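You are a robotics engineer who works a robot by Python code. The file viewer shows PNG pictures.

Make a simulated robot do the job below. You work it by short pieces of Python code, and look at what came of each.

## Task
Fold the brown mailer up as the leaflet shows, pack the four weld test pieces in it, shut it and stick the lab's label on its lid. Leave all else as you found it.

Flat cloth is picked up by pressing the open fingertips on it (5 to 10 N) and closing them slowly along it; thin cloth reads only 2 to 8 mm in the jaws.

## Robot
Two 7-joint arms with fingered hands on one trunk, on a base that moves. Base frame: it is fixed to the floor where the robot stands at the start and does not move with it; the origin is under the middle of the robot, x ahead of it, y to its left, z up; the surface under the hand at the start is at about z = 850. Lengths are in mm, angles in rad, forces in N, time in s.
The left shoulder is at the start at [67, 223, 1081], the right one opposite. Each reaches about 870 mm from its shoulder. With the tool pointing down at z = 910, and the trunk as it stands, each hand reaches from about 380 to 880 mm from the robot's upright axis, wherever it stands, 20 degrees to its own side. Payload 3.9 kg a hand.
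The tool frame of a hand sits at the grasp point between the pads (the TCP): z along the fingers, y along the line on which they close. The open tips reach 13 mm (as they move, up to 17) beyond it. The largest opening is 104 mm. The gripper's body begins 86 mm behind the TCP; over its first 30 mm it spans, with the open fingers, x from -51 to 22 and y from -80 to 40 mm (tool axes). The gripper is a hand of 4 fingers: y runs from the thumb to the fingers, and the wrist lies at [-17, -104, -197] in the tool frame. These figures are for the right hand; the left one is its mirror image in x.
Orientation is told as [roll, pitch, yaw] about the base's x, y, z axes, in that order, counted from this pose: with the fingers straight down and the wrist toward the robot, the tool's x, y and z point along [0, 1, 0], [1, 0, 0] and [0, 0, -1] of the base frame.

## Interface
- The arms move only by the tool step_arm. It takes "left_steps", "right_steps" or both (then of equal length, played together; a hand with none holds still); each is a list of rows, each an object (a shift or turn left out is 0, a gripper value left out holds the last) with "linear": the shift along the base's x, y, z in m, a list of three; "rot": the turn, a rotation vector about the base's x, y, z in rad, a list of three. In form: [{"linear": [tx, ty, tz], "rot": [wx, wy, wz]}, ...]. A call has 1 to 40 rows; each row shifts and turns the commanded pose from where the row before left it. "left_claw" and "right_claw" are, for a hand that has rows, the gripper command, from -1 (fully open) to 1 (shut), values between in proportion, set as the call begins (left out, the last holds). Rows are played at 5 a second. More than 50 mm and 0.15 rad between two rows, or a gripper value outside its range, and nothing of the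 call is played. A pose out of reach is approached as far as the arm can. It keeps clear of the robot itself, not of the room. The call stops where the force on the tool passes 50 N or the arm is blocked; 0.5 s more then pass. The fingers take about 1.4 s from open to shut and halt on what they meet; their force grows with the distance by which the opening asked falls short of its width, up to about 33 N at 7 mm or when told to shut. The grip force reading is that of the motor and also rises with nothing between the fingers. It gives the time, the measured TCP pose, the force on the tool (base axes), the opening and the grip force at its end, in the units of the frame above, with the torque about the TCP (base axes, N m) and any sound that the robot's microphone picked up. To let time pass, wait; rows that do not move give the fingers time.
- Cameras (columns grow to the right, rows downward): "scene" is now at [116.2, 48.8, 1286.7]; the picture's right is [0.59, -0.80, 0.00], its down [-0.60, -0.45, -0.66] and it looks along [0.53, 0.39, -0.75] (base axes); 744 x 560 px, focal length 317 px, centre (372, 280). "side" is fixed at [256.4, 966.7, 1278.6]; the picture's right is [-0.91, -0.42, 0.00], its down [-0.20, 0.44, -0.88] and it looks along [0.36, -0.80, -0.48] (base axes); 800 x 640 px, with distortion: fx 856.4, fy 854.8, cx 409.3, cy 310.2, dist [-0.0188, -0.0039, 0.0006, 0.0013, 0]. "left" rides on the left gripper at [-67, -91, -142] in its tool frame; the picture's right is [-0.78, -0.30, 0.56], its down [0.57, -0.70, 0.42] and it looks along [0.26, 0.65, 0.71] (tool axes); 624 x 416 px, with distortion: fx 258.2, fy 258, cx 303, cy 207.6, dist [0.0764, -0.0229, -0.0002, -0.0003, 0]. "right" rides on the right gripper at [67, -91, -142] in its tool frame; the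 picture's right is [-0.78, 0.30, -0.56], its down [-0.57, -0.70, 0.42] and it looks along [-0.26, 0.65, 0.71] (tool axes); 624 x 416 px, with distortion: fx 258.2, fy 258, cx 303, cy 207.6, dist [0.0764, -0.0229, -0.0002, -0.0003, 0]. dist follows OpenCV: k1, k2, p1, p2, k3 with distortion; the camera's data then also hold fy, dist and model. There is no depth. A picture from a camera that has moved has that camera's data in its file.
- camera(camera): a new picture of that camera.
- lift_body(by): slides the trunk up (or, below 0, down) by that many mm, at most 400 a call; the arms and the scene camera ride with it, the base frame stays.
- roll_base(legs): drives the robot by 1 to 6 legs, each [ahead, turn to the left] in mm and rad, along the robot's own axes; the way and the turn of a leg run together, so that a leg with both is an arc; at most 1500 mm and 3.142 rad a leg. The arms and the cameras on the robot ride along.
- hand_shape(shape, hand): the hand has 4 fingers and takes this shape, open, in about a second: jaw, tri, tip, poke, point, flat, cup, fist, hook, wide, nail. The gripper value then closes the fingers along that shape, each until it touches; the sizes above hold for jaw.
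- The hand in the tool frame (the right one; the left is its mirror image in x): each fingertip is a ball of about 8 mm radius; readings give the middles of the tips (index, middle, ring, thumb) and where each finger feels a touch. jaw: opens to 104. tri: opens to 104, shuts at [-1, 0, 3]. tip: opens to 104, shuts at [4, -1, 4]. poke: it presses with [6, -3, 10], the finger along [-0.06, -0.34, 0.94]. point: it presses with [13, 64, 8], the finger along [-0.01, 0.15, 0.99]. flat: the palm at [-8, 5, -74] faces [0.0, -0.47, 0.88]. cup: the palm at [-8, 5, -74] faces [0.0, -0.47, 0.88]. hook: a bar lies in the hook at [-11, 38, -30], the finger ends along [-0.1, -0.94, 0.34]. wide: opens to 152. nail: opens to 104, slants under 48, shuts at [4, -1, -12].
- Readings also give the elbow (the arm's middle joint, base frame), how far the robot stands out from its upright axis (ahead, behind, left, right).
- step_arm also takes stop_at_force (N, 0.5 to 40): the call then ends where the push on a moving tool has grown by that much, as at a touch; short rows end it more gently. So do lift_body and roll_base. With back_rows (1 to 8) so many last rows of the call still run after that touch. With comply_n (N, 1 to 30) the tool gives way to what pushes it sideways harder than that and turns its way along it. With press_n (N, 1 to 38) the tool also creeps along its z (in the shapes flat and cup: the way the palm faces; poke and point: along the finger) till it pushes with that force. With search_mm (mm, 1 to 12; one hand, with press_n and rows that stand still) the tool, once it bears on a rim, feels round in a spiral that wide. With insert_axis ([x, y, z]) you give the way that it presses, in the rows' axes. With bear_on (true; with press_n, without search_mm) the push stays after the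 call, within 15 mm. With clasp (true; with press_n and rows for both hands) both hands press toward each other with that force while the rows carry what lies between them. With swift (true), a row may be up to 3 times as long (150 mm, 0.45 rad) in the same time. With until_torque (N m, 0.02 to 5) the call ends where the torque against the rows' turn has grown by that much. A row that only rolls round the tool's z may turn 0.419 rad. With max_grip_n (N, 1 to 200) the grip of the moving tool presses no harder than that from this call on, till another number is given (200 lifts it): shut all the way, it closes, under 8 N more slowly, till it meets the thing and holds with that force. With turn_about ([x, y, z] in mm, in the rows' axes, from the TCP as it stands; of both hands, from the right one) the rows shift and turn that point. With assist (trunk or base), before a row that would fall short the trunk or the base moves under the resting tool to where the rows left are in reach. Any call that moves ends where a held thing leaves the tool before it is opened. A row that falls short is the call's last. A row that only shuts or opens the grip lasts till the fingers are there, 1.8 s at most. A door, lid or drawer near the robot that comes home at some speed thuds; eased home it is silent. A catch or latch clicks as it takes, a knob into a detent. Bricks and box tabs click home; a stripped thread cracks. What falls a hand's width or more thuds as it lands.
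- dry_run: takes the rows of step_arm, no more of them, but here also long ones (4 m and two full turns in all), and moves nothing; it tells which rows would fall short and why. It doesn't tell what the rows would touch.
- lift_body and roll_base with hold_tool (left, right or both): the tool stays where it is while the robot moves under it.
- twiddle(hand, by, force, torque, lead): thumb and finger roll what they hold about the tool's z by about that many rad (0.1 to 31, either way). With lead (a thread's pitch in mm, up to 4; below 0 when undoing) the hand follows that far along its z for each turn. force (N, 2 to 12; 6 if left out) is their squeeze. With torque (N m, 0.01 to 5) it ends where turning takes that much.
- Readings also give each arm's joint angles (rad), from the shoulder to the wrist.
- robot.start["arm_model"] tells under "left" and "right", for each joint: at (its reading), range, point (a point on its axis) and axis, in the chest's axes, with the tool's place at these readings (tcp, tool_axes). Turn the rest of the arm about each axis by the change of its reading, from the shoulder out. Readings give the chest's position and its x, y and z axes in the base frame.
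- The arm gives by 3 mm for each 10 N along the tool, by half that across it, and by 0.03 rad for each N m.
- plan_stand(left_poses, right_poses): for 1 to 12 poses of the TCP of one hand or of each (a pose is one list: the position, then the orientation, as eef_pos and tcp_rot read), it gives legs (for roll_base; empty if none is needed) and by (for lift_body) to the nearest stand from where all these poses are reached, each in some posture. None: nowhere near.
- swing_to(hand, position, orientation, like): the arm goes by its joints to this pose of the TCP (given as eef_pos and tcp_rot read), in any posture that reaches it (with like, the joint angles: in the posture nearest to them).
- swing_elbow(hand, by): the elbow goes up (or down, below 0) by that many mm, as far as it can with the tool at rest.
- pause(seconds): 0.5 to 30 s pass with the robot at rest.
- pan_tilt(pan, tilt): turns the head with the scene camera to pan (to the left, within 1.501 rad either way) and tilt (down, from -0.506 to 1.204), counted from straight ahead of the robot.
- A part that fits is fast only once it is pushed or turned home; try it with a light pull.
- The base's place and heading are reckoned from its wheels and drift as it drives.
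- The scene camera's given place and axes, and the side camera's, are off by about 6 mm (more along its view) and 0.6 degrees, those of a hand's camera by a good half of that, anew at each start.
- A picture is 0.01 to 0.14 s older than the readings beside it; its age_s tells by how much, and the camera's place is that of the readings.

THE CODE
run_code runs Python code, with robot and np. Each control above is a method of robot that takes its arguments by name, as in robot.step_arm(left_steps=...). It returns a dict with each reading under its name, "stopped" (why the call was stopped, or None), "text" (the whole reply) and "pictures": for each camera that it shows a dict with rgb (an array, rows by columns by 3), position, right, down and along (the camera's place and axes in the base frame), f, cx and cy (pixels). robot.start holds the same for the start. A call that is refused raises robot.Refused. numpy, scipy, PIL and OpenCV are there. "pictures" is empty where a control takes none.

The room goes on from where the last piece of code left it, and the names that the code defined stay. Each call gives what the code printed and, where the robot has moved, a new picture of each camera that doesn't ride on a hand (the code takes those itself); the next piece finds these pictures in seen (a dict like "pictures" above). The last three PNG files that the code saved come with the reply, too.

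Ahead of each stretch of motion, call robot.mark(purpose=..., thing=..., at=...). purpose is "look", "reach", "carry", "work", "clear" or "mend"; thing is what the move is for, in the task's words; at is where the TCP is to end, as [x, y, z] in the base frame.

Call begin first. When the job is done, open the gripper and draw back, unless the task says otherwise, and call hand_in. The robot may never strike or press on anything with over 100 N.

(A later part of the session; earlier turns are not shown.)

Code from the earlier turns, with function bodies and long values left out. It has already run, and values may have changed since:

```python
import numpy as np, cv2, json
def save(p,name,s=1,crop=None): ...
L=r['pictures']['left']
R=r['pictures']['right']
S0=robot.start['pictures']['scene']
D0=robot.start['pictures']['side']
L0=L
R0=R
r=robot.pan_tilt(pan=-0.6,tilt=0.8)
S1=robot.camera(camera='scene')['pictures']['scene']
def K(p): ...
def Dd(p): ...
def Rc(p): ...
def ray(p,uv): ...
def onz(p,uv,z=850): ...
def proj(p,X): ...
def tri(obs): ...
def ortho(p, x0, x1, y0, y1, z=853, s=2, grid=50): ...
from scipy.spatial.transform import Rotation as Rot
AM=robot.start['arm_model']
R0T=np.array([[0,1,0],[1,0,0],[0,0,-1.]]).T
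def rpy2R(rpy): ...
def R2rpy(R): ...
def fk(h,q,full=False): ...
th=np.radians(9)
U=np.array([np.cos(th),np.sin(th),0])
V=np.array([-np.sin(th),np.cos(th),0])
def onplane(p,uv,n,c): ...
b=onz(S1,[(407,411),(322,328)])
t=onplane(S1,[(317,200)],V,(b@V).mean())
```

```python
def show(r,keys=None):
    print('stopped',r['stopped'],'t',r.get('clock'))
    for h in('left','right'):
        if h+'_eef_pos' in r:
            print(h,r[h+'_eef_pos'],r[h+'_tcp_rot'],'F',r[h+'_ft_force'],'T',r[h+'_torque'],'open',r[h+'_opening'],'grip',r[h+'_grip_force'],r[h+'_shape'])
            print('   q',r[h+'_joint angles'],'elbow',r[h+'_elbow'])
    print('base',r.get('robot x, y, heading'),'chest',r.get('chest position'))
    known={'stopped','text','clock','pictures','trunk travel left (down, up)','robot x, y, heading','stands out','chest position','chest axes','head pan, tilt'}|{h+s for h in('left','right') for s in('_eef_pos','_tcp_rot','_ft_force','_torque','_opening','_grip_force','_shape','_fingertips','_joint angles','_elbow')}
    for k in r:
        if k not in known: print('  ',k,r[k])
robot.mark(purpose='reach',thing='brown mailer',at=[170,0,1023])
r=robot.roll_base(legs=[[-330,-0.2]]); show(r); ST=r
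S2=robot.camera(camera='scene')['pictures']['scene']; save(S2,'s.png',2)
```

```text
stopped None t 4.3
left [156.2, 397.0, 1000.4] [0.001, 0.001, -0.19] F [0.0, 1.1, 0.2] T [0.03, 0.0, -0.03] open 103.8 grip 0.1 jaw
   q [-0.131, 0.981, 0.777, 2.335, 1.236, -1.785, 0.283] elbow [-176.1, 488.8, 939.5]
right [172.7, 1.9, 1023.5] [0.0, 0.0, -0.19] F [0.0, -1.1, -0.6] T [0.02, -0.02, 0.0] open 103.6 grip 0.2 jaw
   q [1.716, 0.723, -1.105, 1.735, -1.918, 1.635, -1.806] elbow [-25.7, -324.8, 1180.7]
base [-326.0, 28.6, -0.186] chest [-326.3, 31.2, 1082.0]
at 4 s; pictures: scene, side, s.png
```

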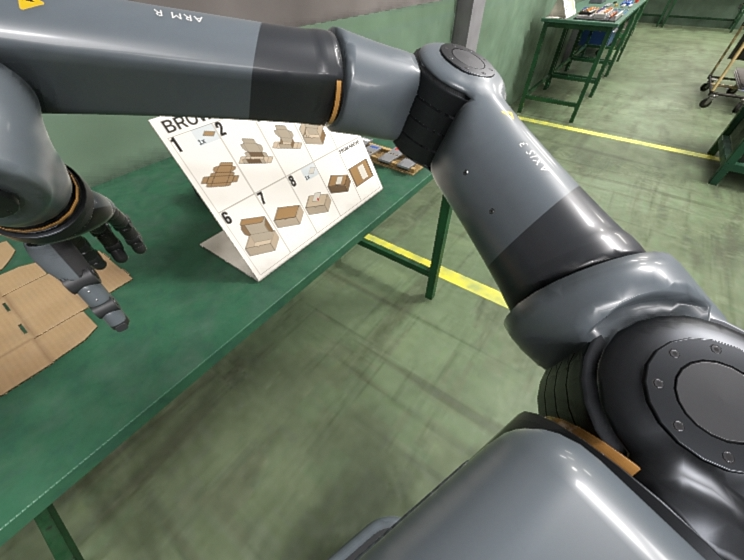

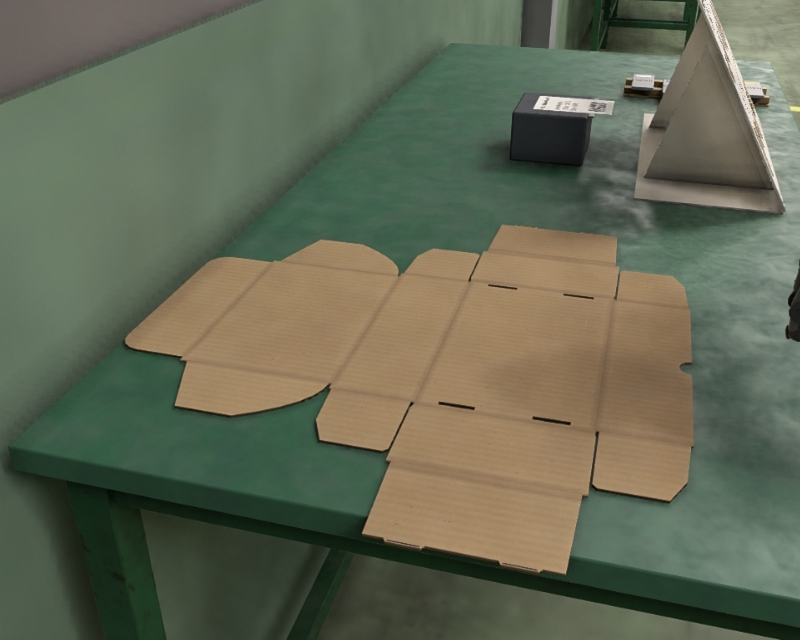

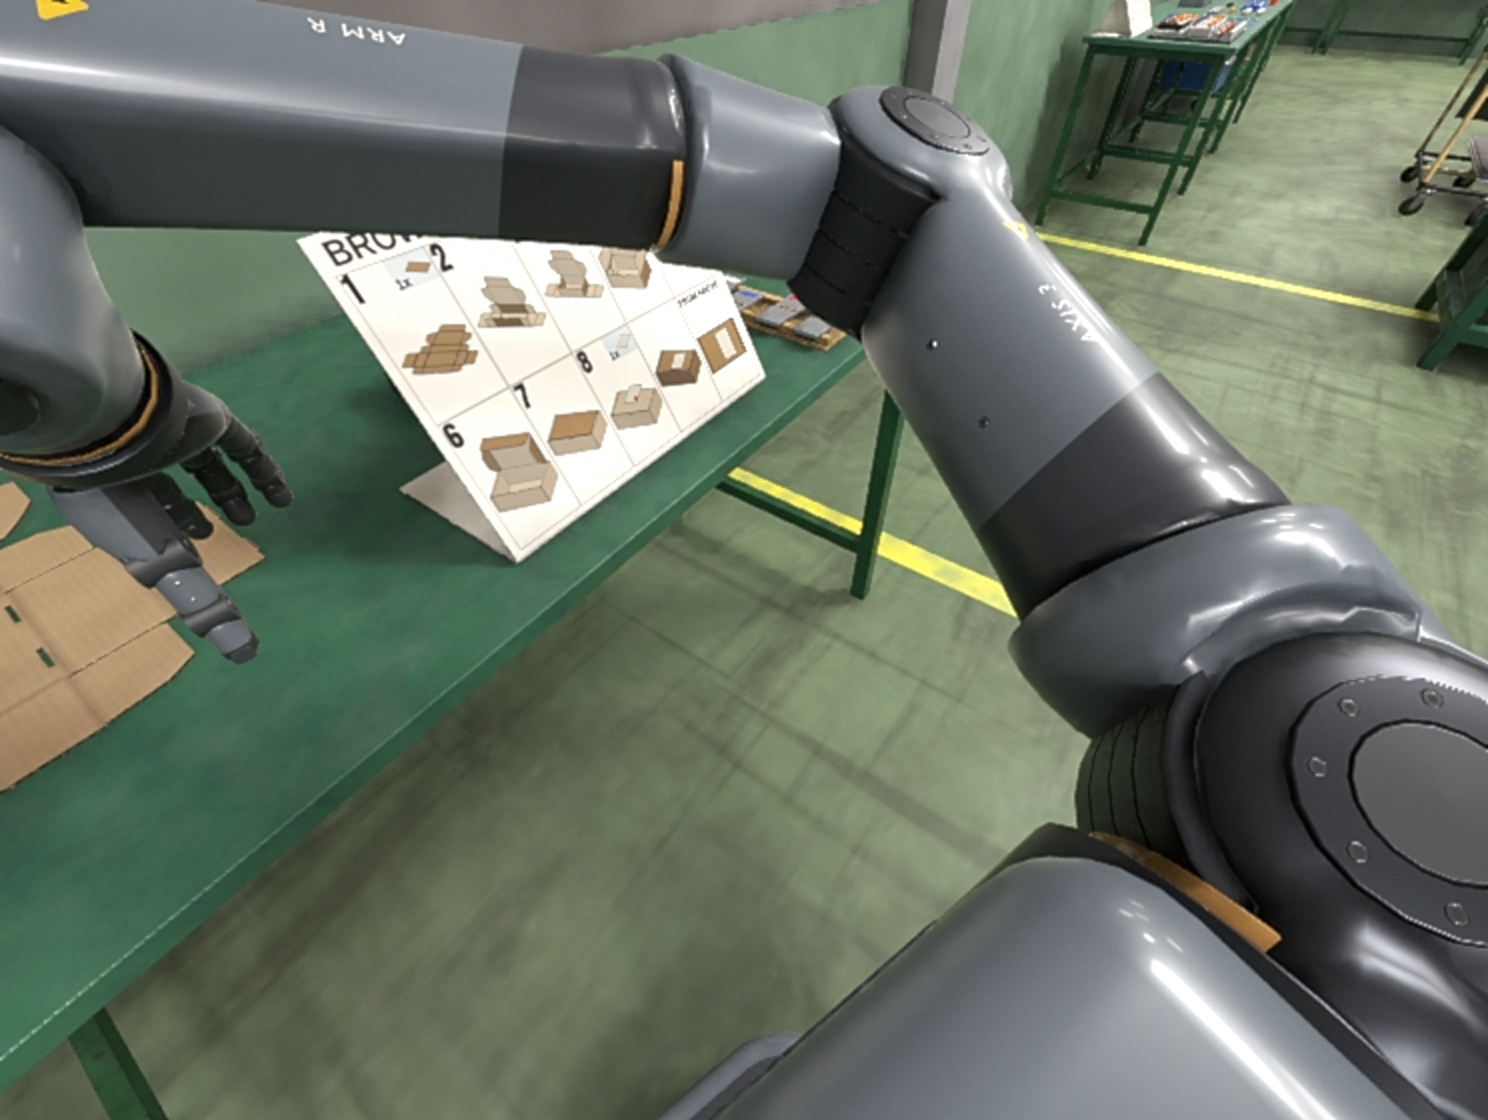

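```python
D1=seen['side']
robot.mark(purpose='reach',thing='brown mailer',at=[173,2,1173])
r=robot.lift_body(by=150); show(r); ST=r
S3=robot.camera(camera='scene')['pictures']['scene']; save(S3,'s.png',4,(130,100,470,380))
def planeview(p,O,e1,e2,w,h,s=2):
    a,b=np.meshgrid(np.arange(int(w*s))/s,np.arange(int(h*s))/s)
    P=O+a[...,None]*e1+b[...,None]*e2
    uv=proj(p,P.reshape(-1,3)).reshape(*a.shape,2).astype('f4')
    return cv2.remap(p['rgb'],uv[...,0],uv[...,1],cv2.INTER_CUBIC)
tl=t[0]; bl=np.array([238,-187.5,850]); e2=(bl-tl)/np.linalg.norm(bl-tl)
save(planeview(S3,tl+20*V-20*e2,-V,e2,580,350,2.5),'a.png')
save(D1,'b.png',4,(480,30,800,200))
```

```text
stopped None t 6.7
left [157.9, 397.2, 1148.6] [0.001, 0.001, -0.191] F [0.4, -0.8, -0.4] T [0.01, 0.02, -0.04] open 103.8 grip 0.1 jaw
   q [-0.131, 0.979, 0.775, 2.335, 1.234, -1.784, 0.281] elbow [-173.7, 485.8, 1086.4]
right [173.0, 0.3, 1173.1] [0.0, 0.0, -0.19] F [-0.2, -0.2, -0.2] T [-0.01, 0.0, -0.01] open 103.6 grip 0.1 jaw
   q [1.712, 0.723, -1.103, 1.733, -1.92, 1.637, -1.808] elbow [-25.3, -321.4, 1331.5]
base [-326.0, 28.6, -0.187] chest [-324.2, 30.8, 1231.3]
at 7 s; pictures: scene, side, s.png, a.png, b.png
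```

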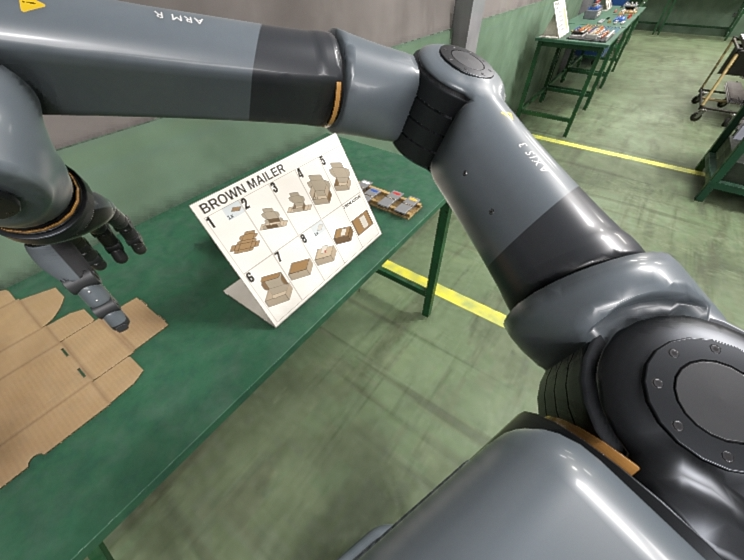

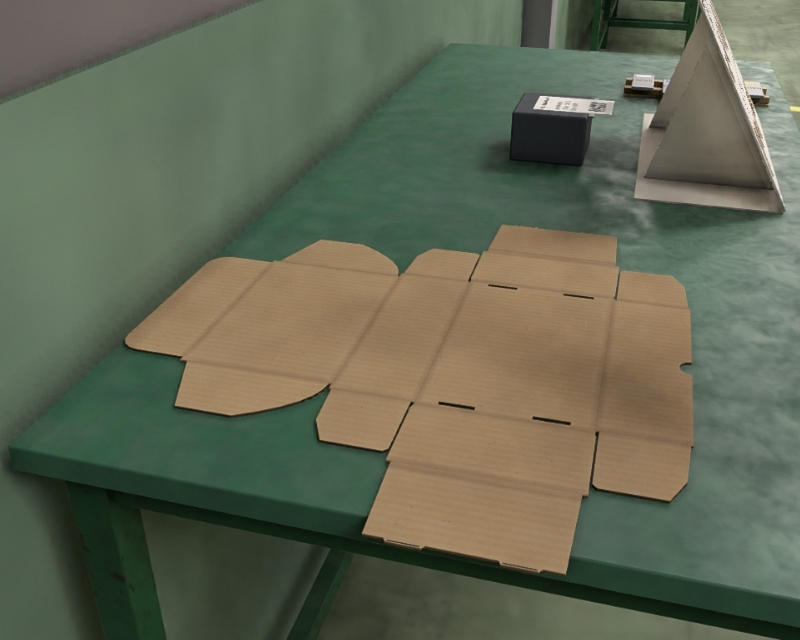

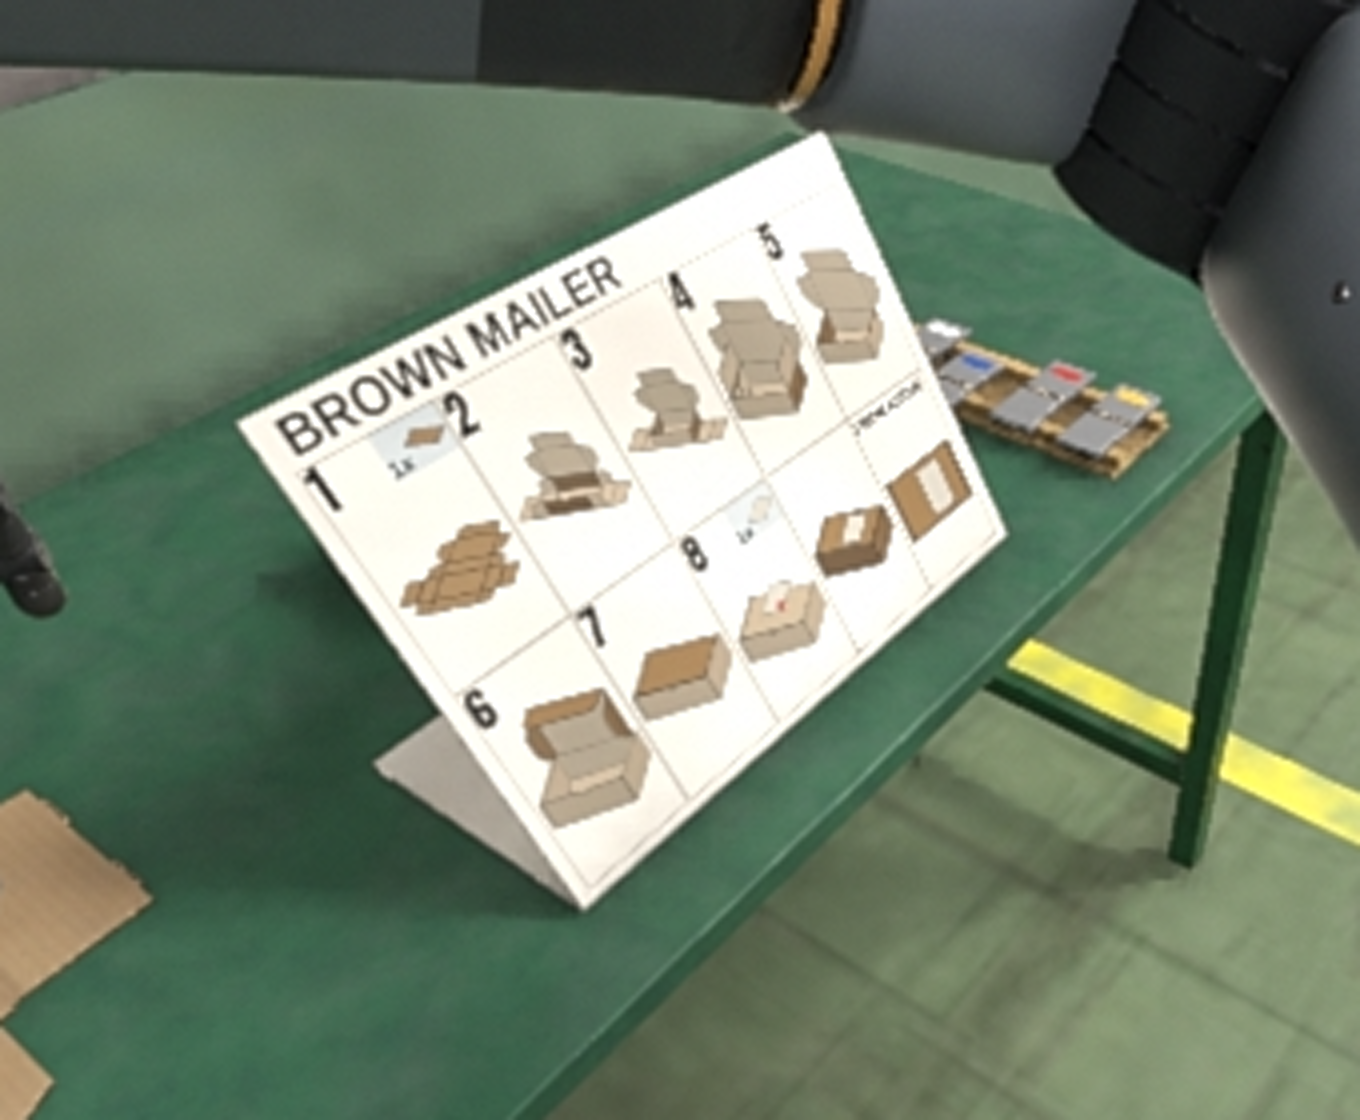

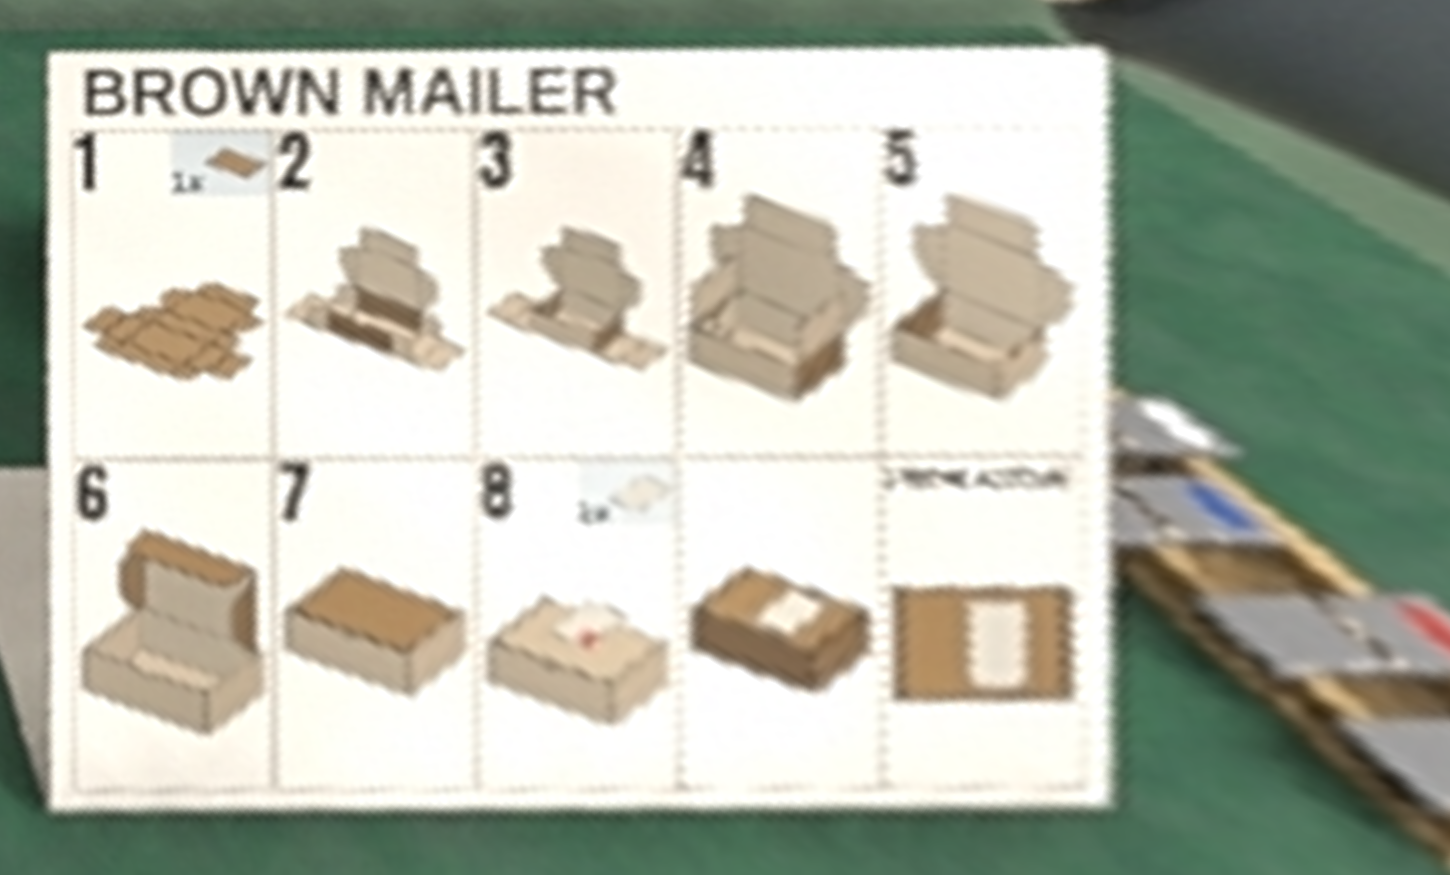

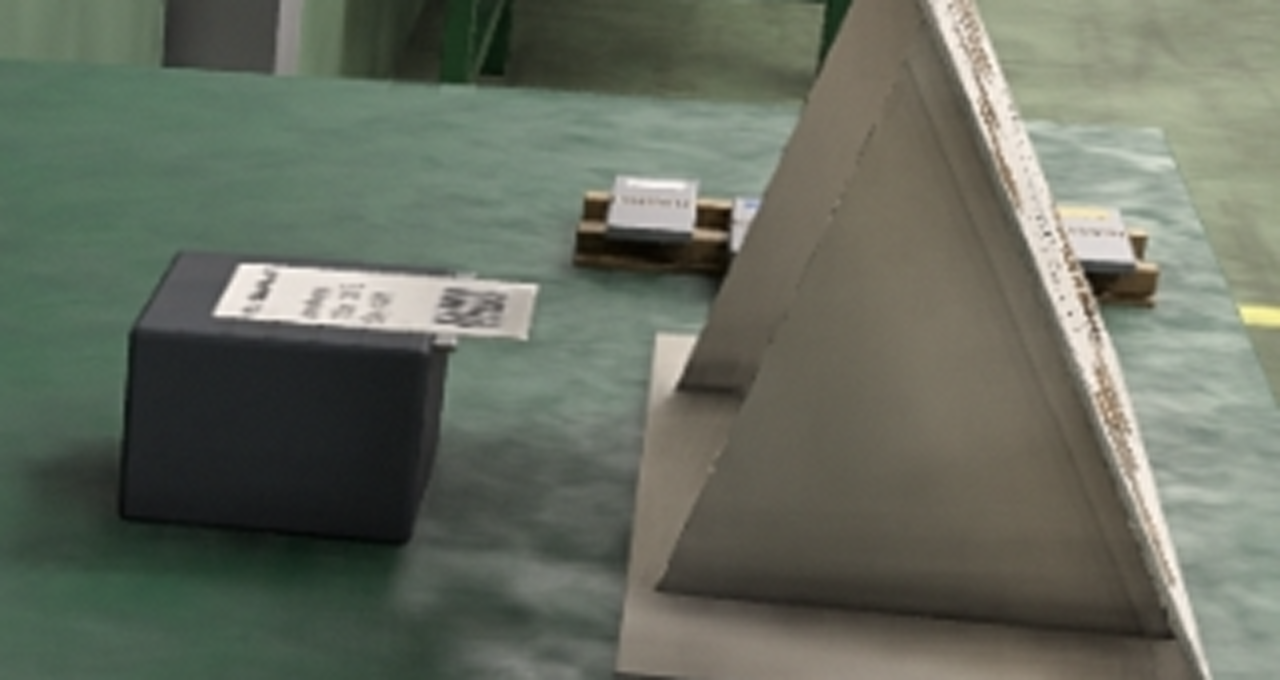

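```python
def bview(p,O,th,a0,a1,b0,b1,z=853,s=2,grid=50):
    A=np.array([np.cos(th),np.sin(th),0]);B=np.array([-np.sin(th),np.cos(th),0])
    im=np.ascontiguousarray(planeview(p,np.array([O[0],O[1],z])+a1*A+b1*B,-B,-A,b1-b0,a1-a0,s))
    if grid:
        for x in range(int(np.ceil(a0/grid)*grid),int(a1),grid):
            r_=int((a1-x)*s); cv2.putText(im,str(x),(2,r_+4),0,0.4,(255,255,0),1)
            for y in range(int(np.ceil(b0/grid)*grid),int(b1),grid):
                cv2.drawMarker(im,(int((b1-y)*s),r_),(0,255,255),cv2.MARKER_CROSS,5,1)
        for y in range(int(np.ceil(b0/grid)*grid),int(b1),grid):
            cv2.putText(im,str(y),(int((b1-y)*s)-12,12),0,0.4,(255,255,0),1)
    return im
save(bview(D1,(449,280),np.radians(9),-180,400,-310,310,s=2.2),'a.png')
save(bview(L0,(449,280),np.radians(9),-180,400,-310,310,s=2.2),'b.png')
save(bview(R0,(449,280),np.radians(9),-180,400,-310,310,s=2.2),'c.png')
```

```text
at 7 s; pictures: a.png, b.png, c.png
```

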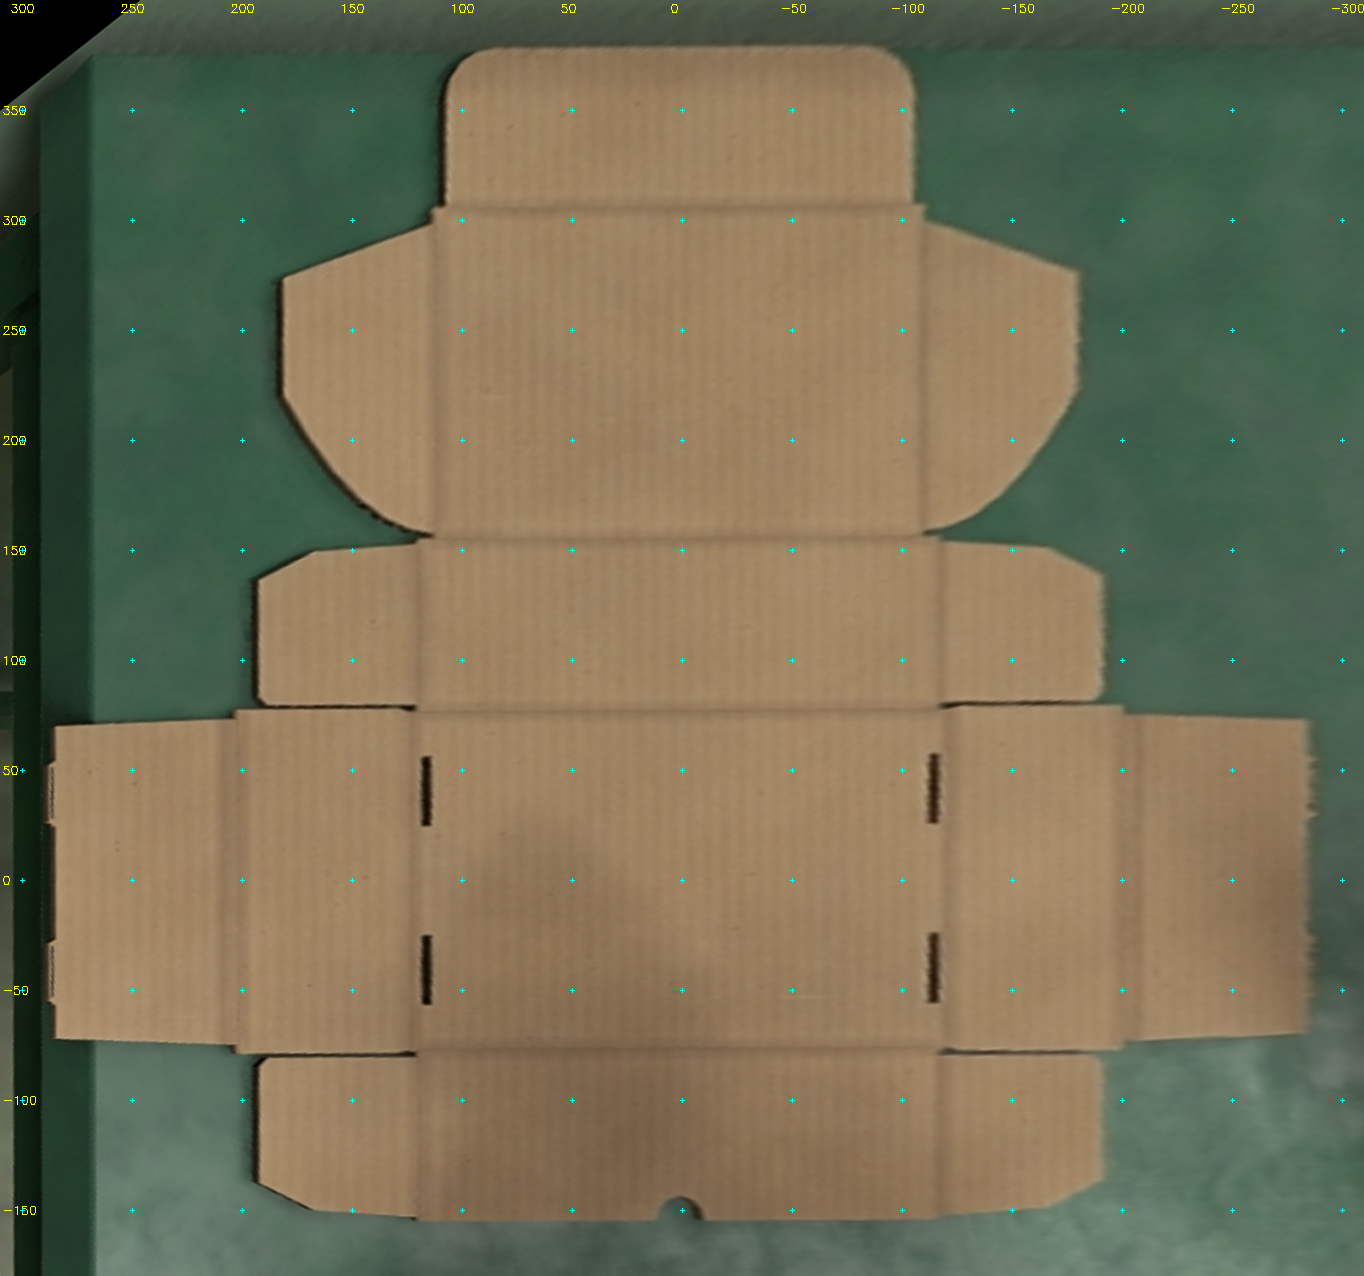

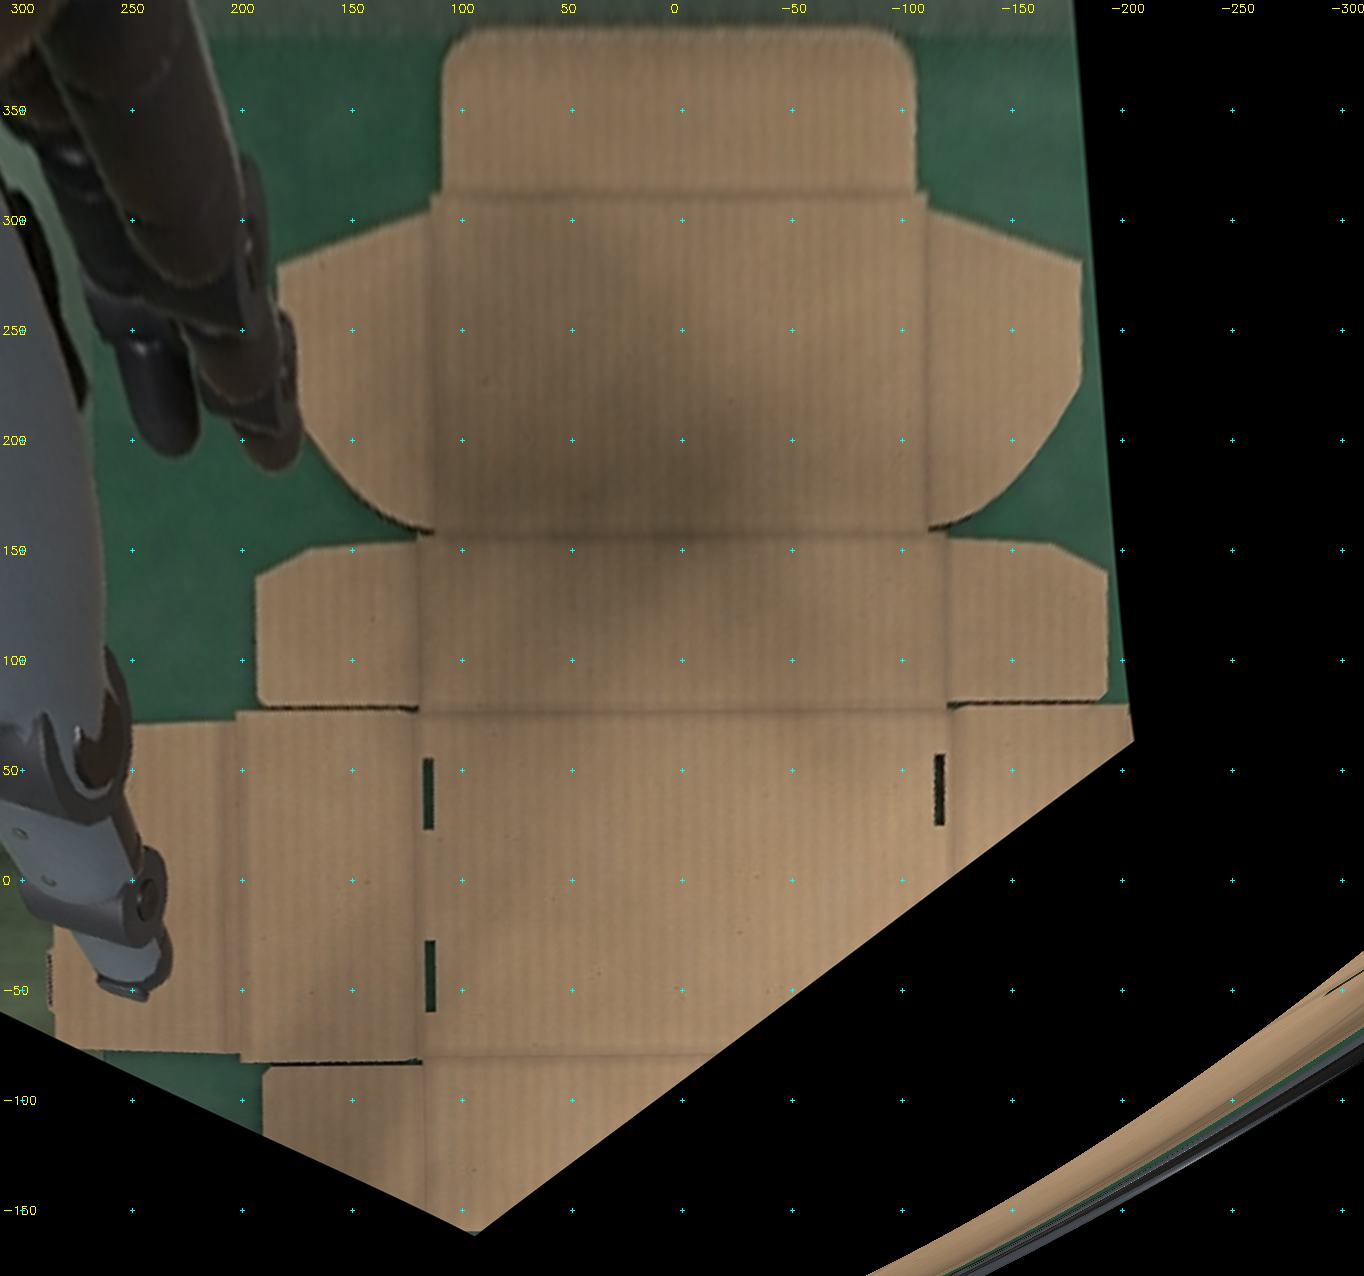

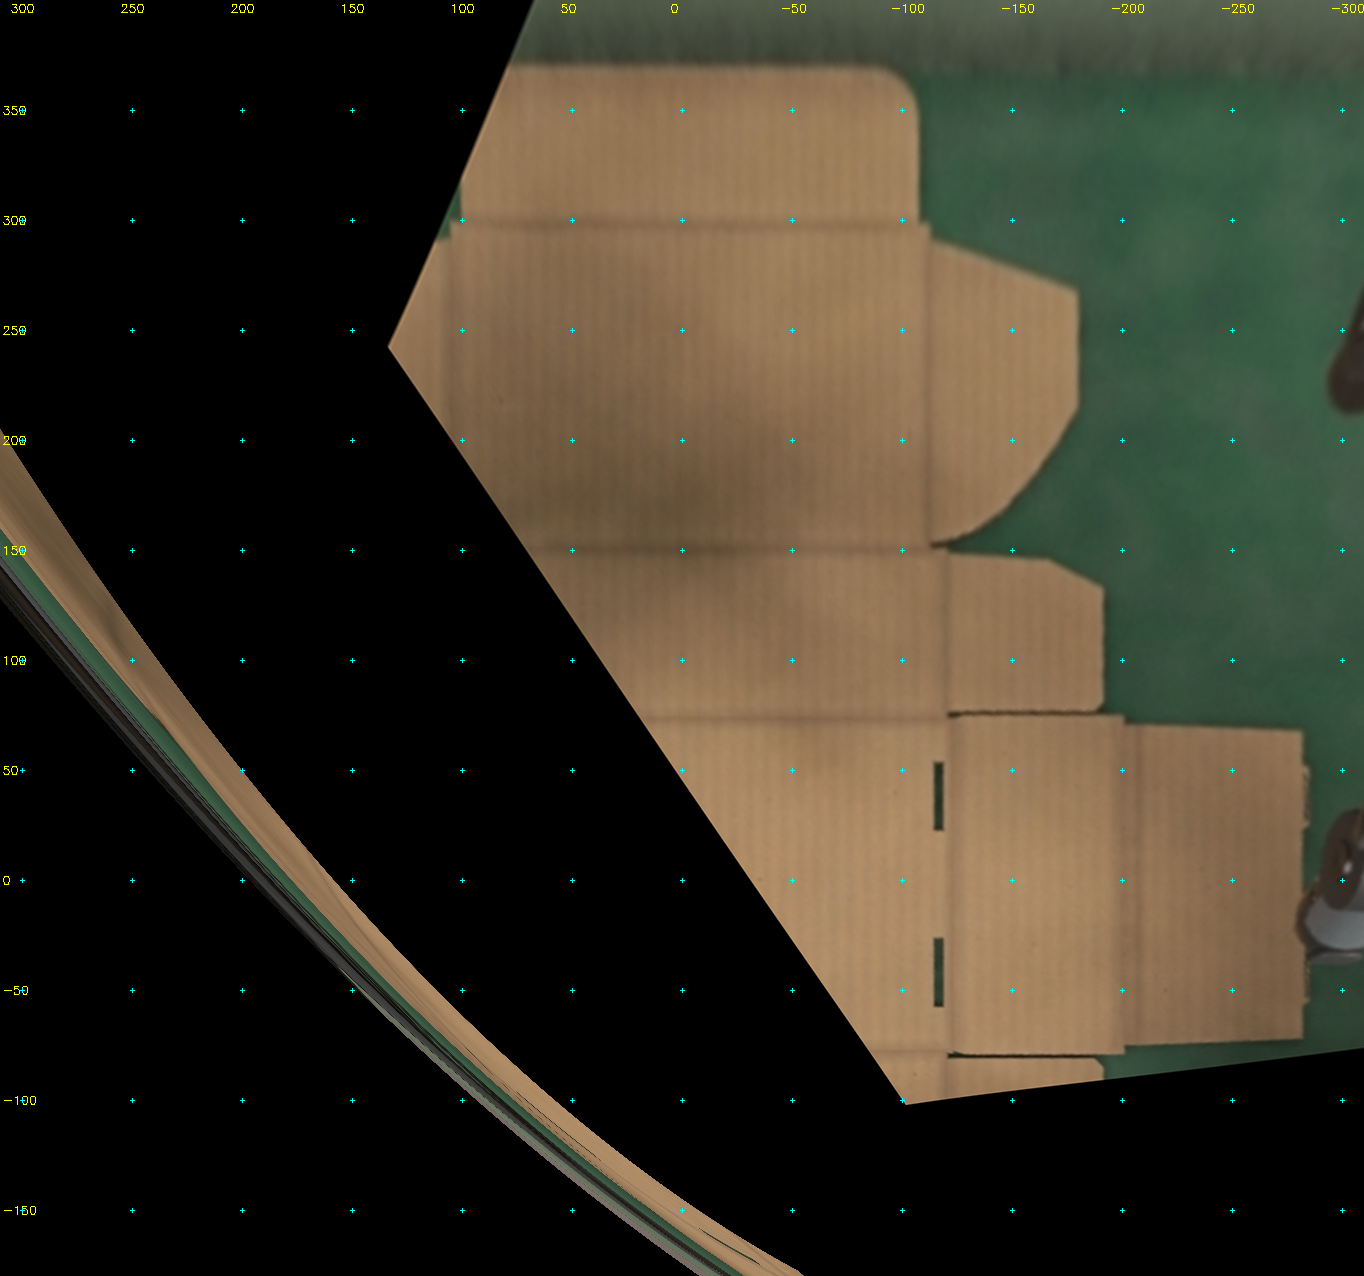

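```python
robot.mark(purpose='look',thing='brown mailer',at=[173,0,1173])
r=robot.pan_tilt(pan=0.45,tilt=1.0)
S4=robot.camera(camera='scene')['pictures']['scene']; save(S4,'s.png',2)
for uu in (150,180,210):
    x=onplane(S2,[(45,510),(75,555)],U,uu); print(uu,x@V,x[:,2])
x=onz(S3,[(426,315)],0); print('right leg',x@U,x@V)
x=onz(S3,[(408,219),(423,207),(372,184)],865); print('rack',x@U,x@V)
```

```text
150 [175.5485423  218.48922741] [809.9542188 683.0684725]
180 [190.12357492 236.54112185] [770.99635423 633.83680338]
210 [204.69860754 254.59301629] [732.03848966 584.60513425]
right leg [185.22354753] [-1096.83625723]
rack [171.67857158 166.90247947 388.50557749] [-740.34468432 -826.59156441 -849.72585336]
at 8 s; pictures: scene, side, s.png
```

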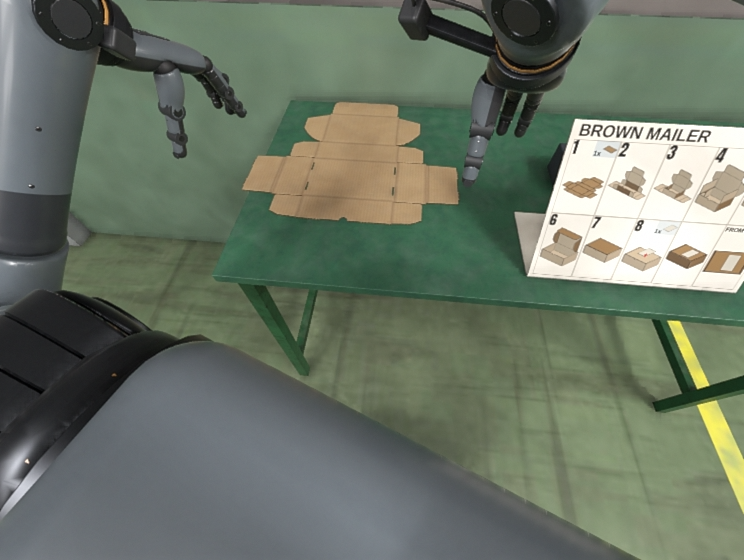

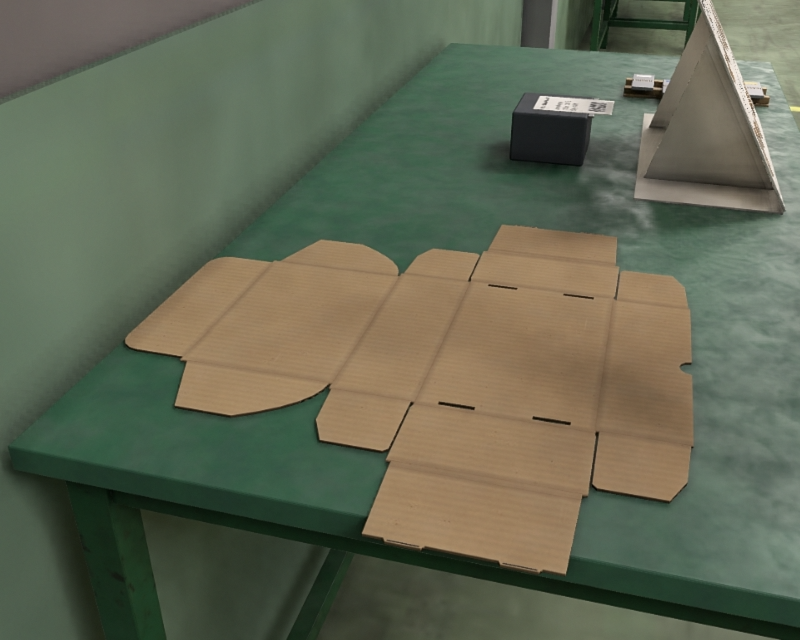

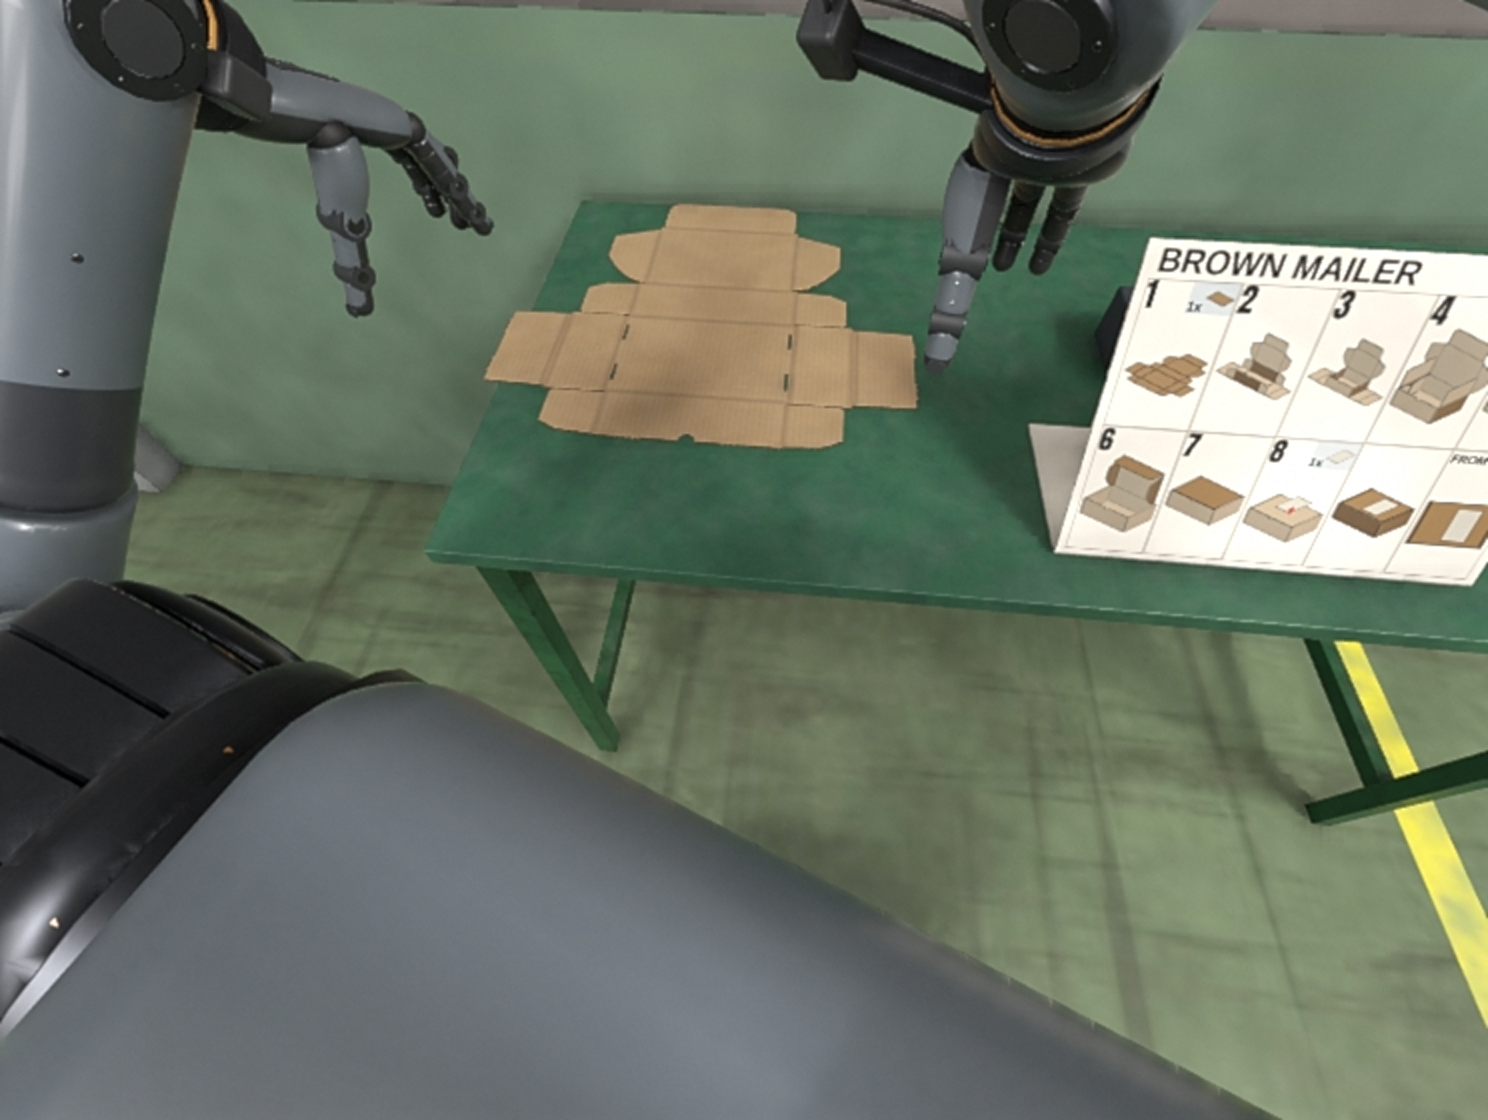

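```python
from scipy.optimize import least_squares
def simlegs(p,legs):
    x,y,h=p
    for d,t in legs:
        c=d if abs(t)<1e-6 else 2*d/t*np.sin(t/2)
        x+=c*np.cos(h+t/2);y+=c*np.sin(h+t/2);h+=t
    return np.array([x,y,h])
def solve3(p,goal,d1,d3,t0,d0):
    def legs(v): return [[d1,v[0]],[v[1],0],[d3,goal[2]-p[2]-v[0]]]
    s=least_squares(lambda v:(simlegs(p,legs(v))-goal)[:2],[t0,d0])
    return [[float(a),float(b)] for a,b in legs(s.x)]
g=-90*U+206*V
legs=solve3(ST['robot x, y, heading'],np.array([g[0],g[1],th]),25,25,0.9,200);print(legs)
robot.mark(purpose='reach',thing='brown mailer',at=[357,331,1173])
r=robot.roll_base(legs=legs); show(r); ST=r
r=robot.pan_tilt(pan=0.0,tilt=0.95); ST=r
S5=robot.camera(camera='scene')['pictures']['scene']; save(S5,'s.png',2)
```

```text
[[25.0, 0.9204895328275564], [214.5807843612755, 0.0], [25.0, -0.5764099001480667]]
stopped None t 14.1
left [226.2, 693.5, 1148.0] [0.0, 0.0, 0.134] F [-0.8, -0.5, 0.0] T [-0.02, -0.03, 0.0] open 103.8 grip 0.0 jaw
   q [-0.131, 0.979, 0.778, 2.335, 1.236, -1.787, 0.281] elbow [-119.5, 670.1, 1087.0]
right [368.0, 322.6, 1172.1] [0.001, 0.0, 0.137] F [1.2, -0.4, -0.3] T [-0.07, -0.01, 0.01] open 103.9 grip 0.0 jaw
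   q [1.714, 0.723, -1.103, 1.735, -1.92, 1.635, -1.806] elbow [284.3, -48.8, 1331.1]
base [-112.3, 188.1, 0.129] chest [-114.0, 190.9, 1231.4]
at 15 s; pictures: scene, side, s.png
```

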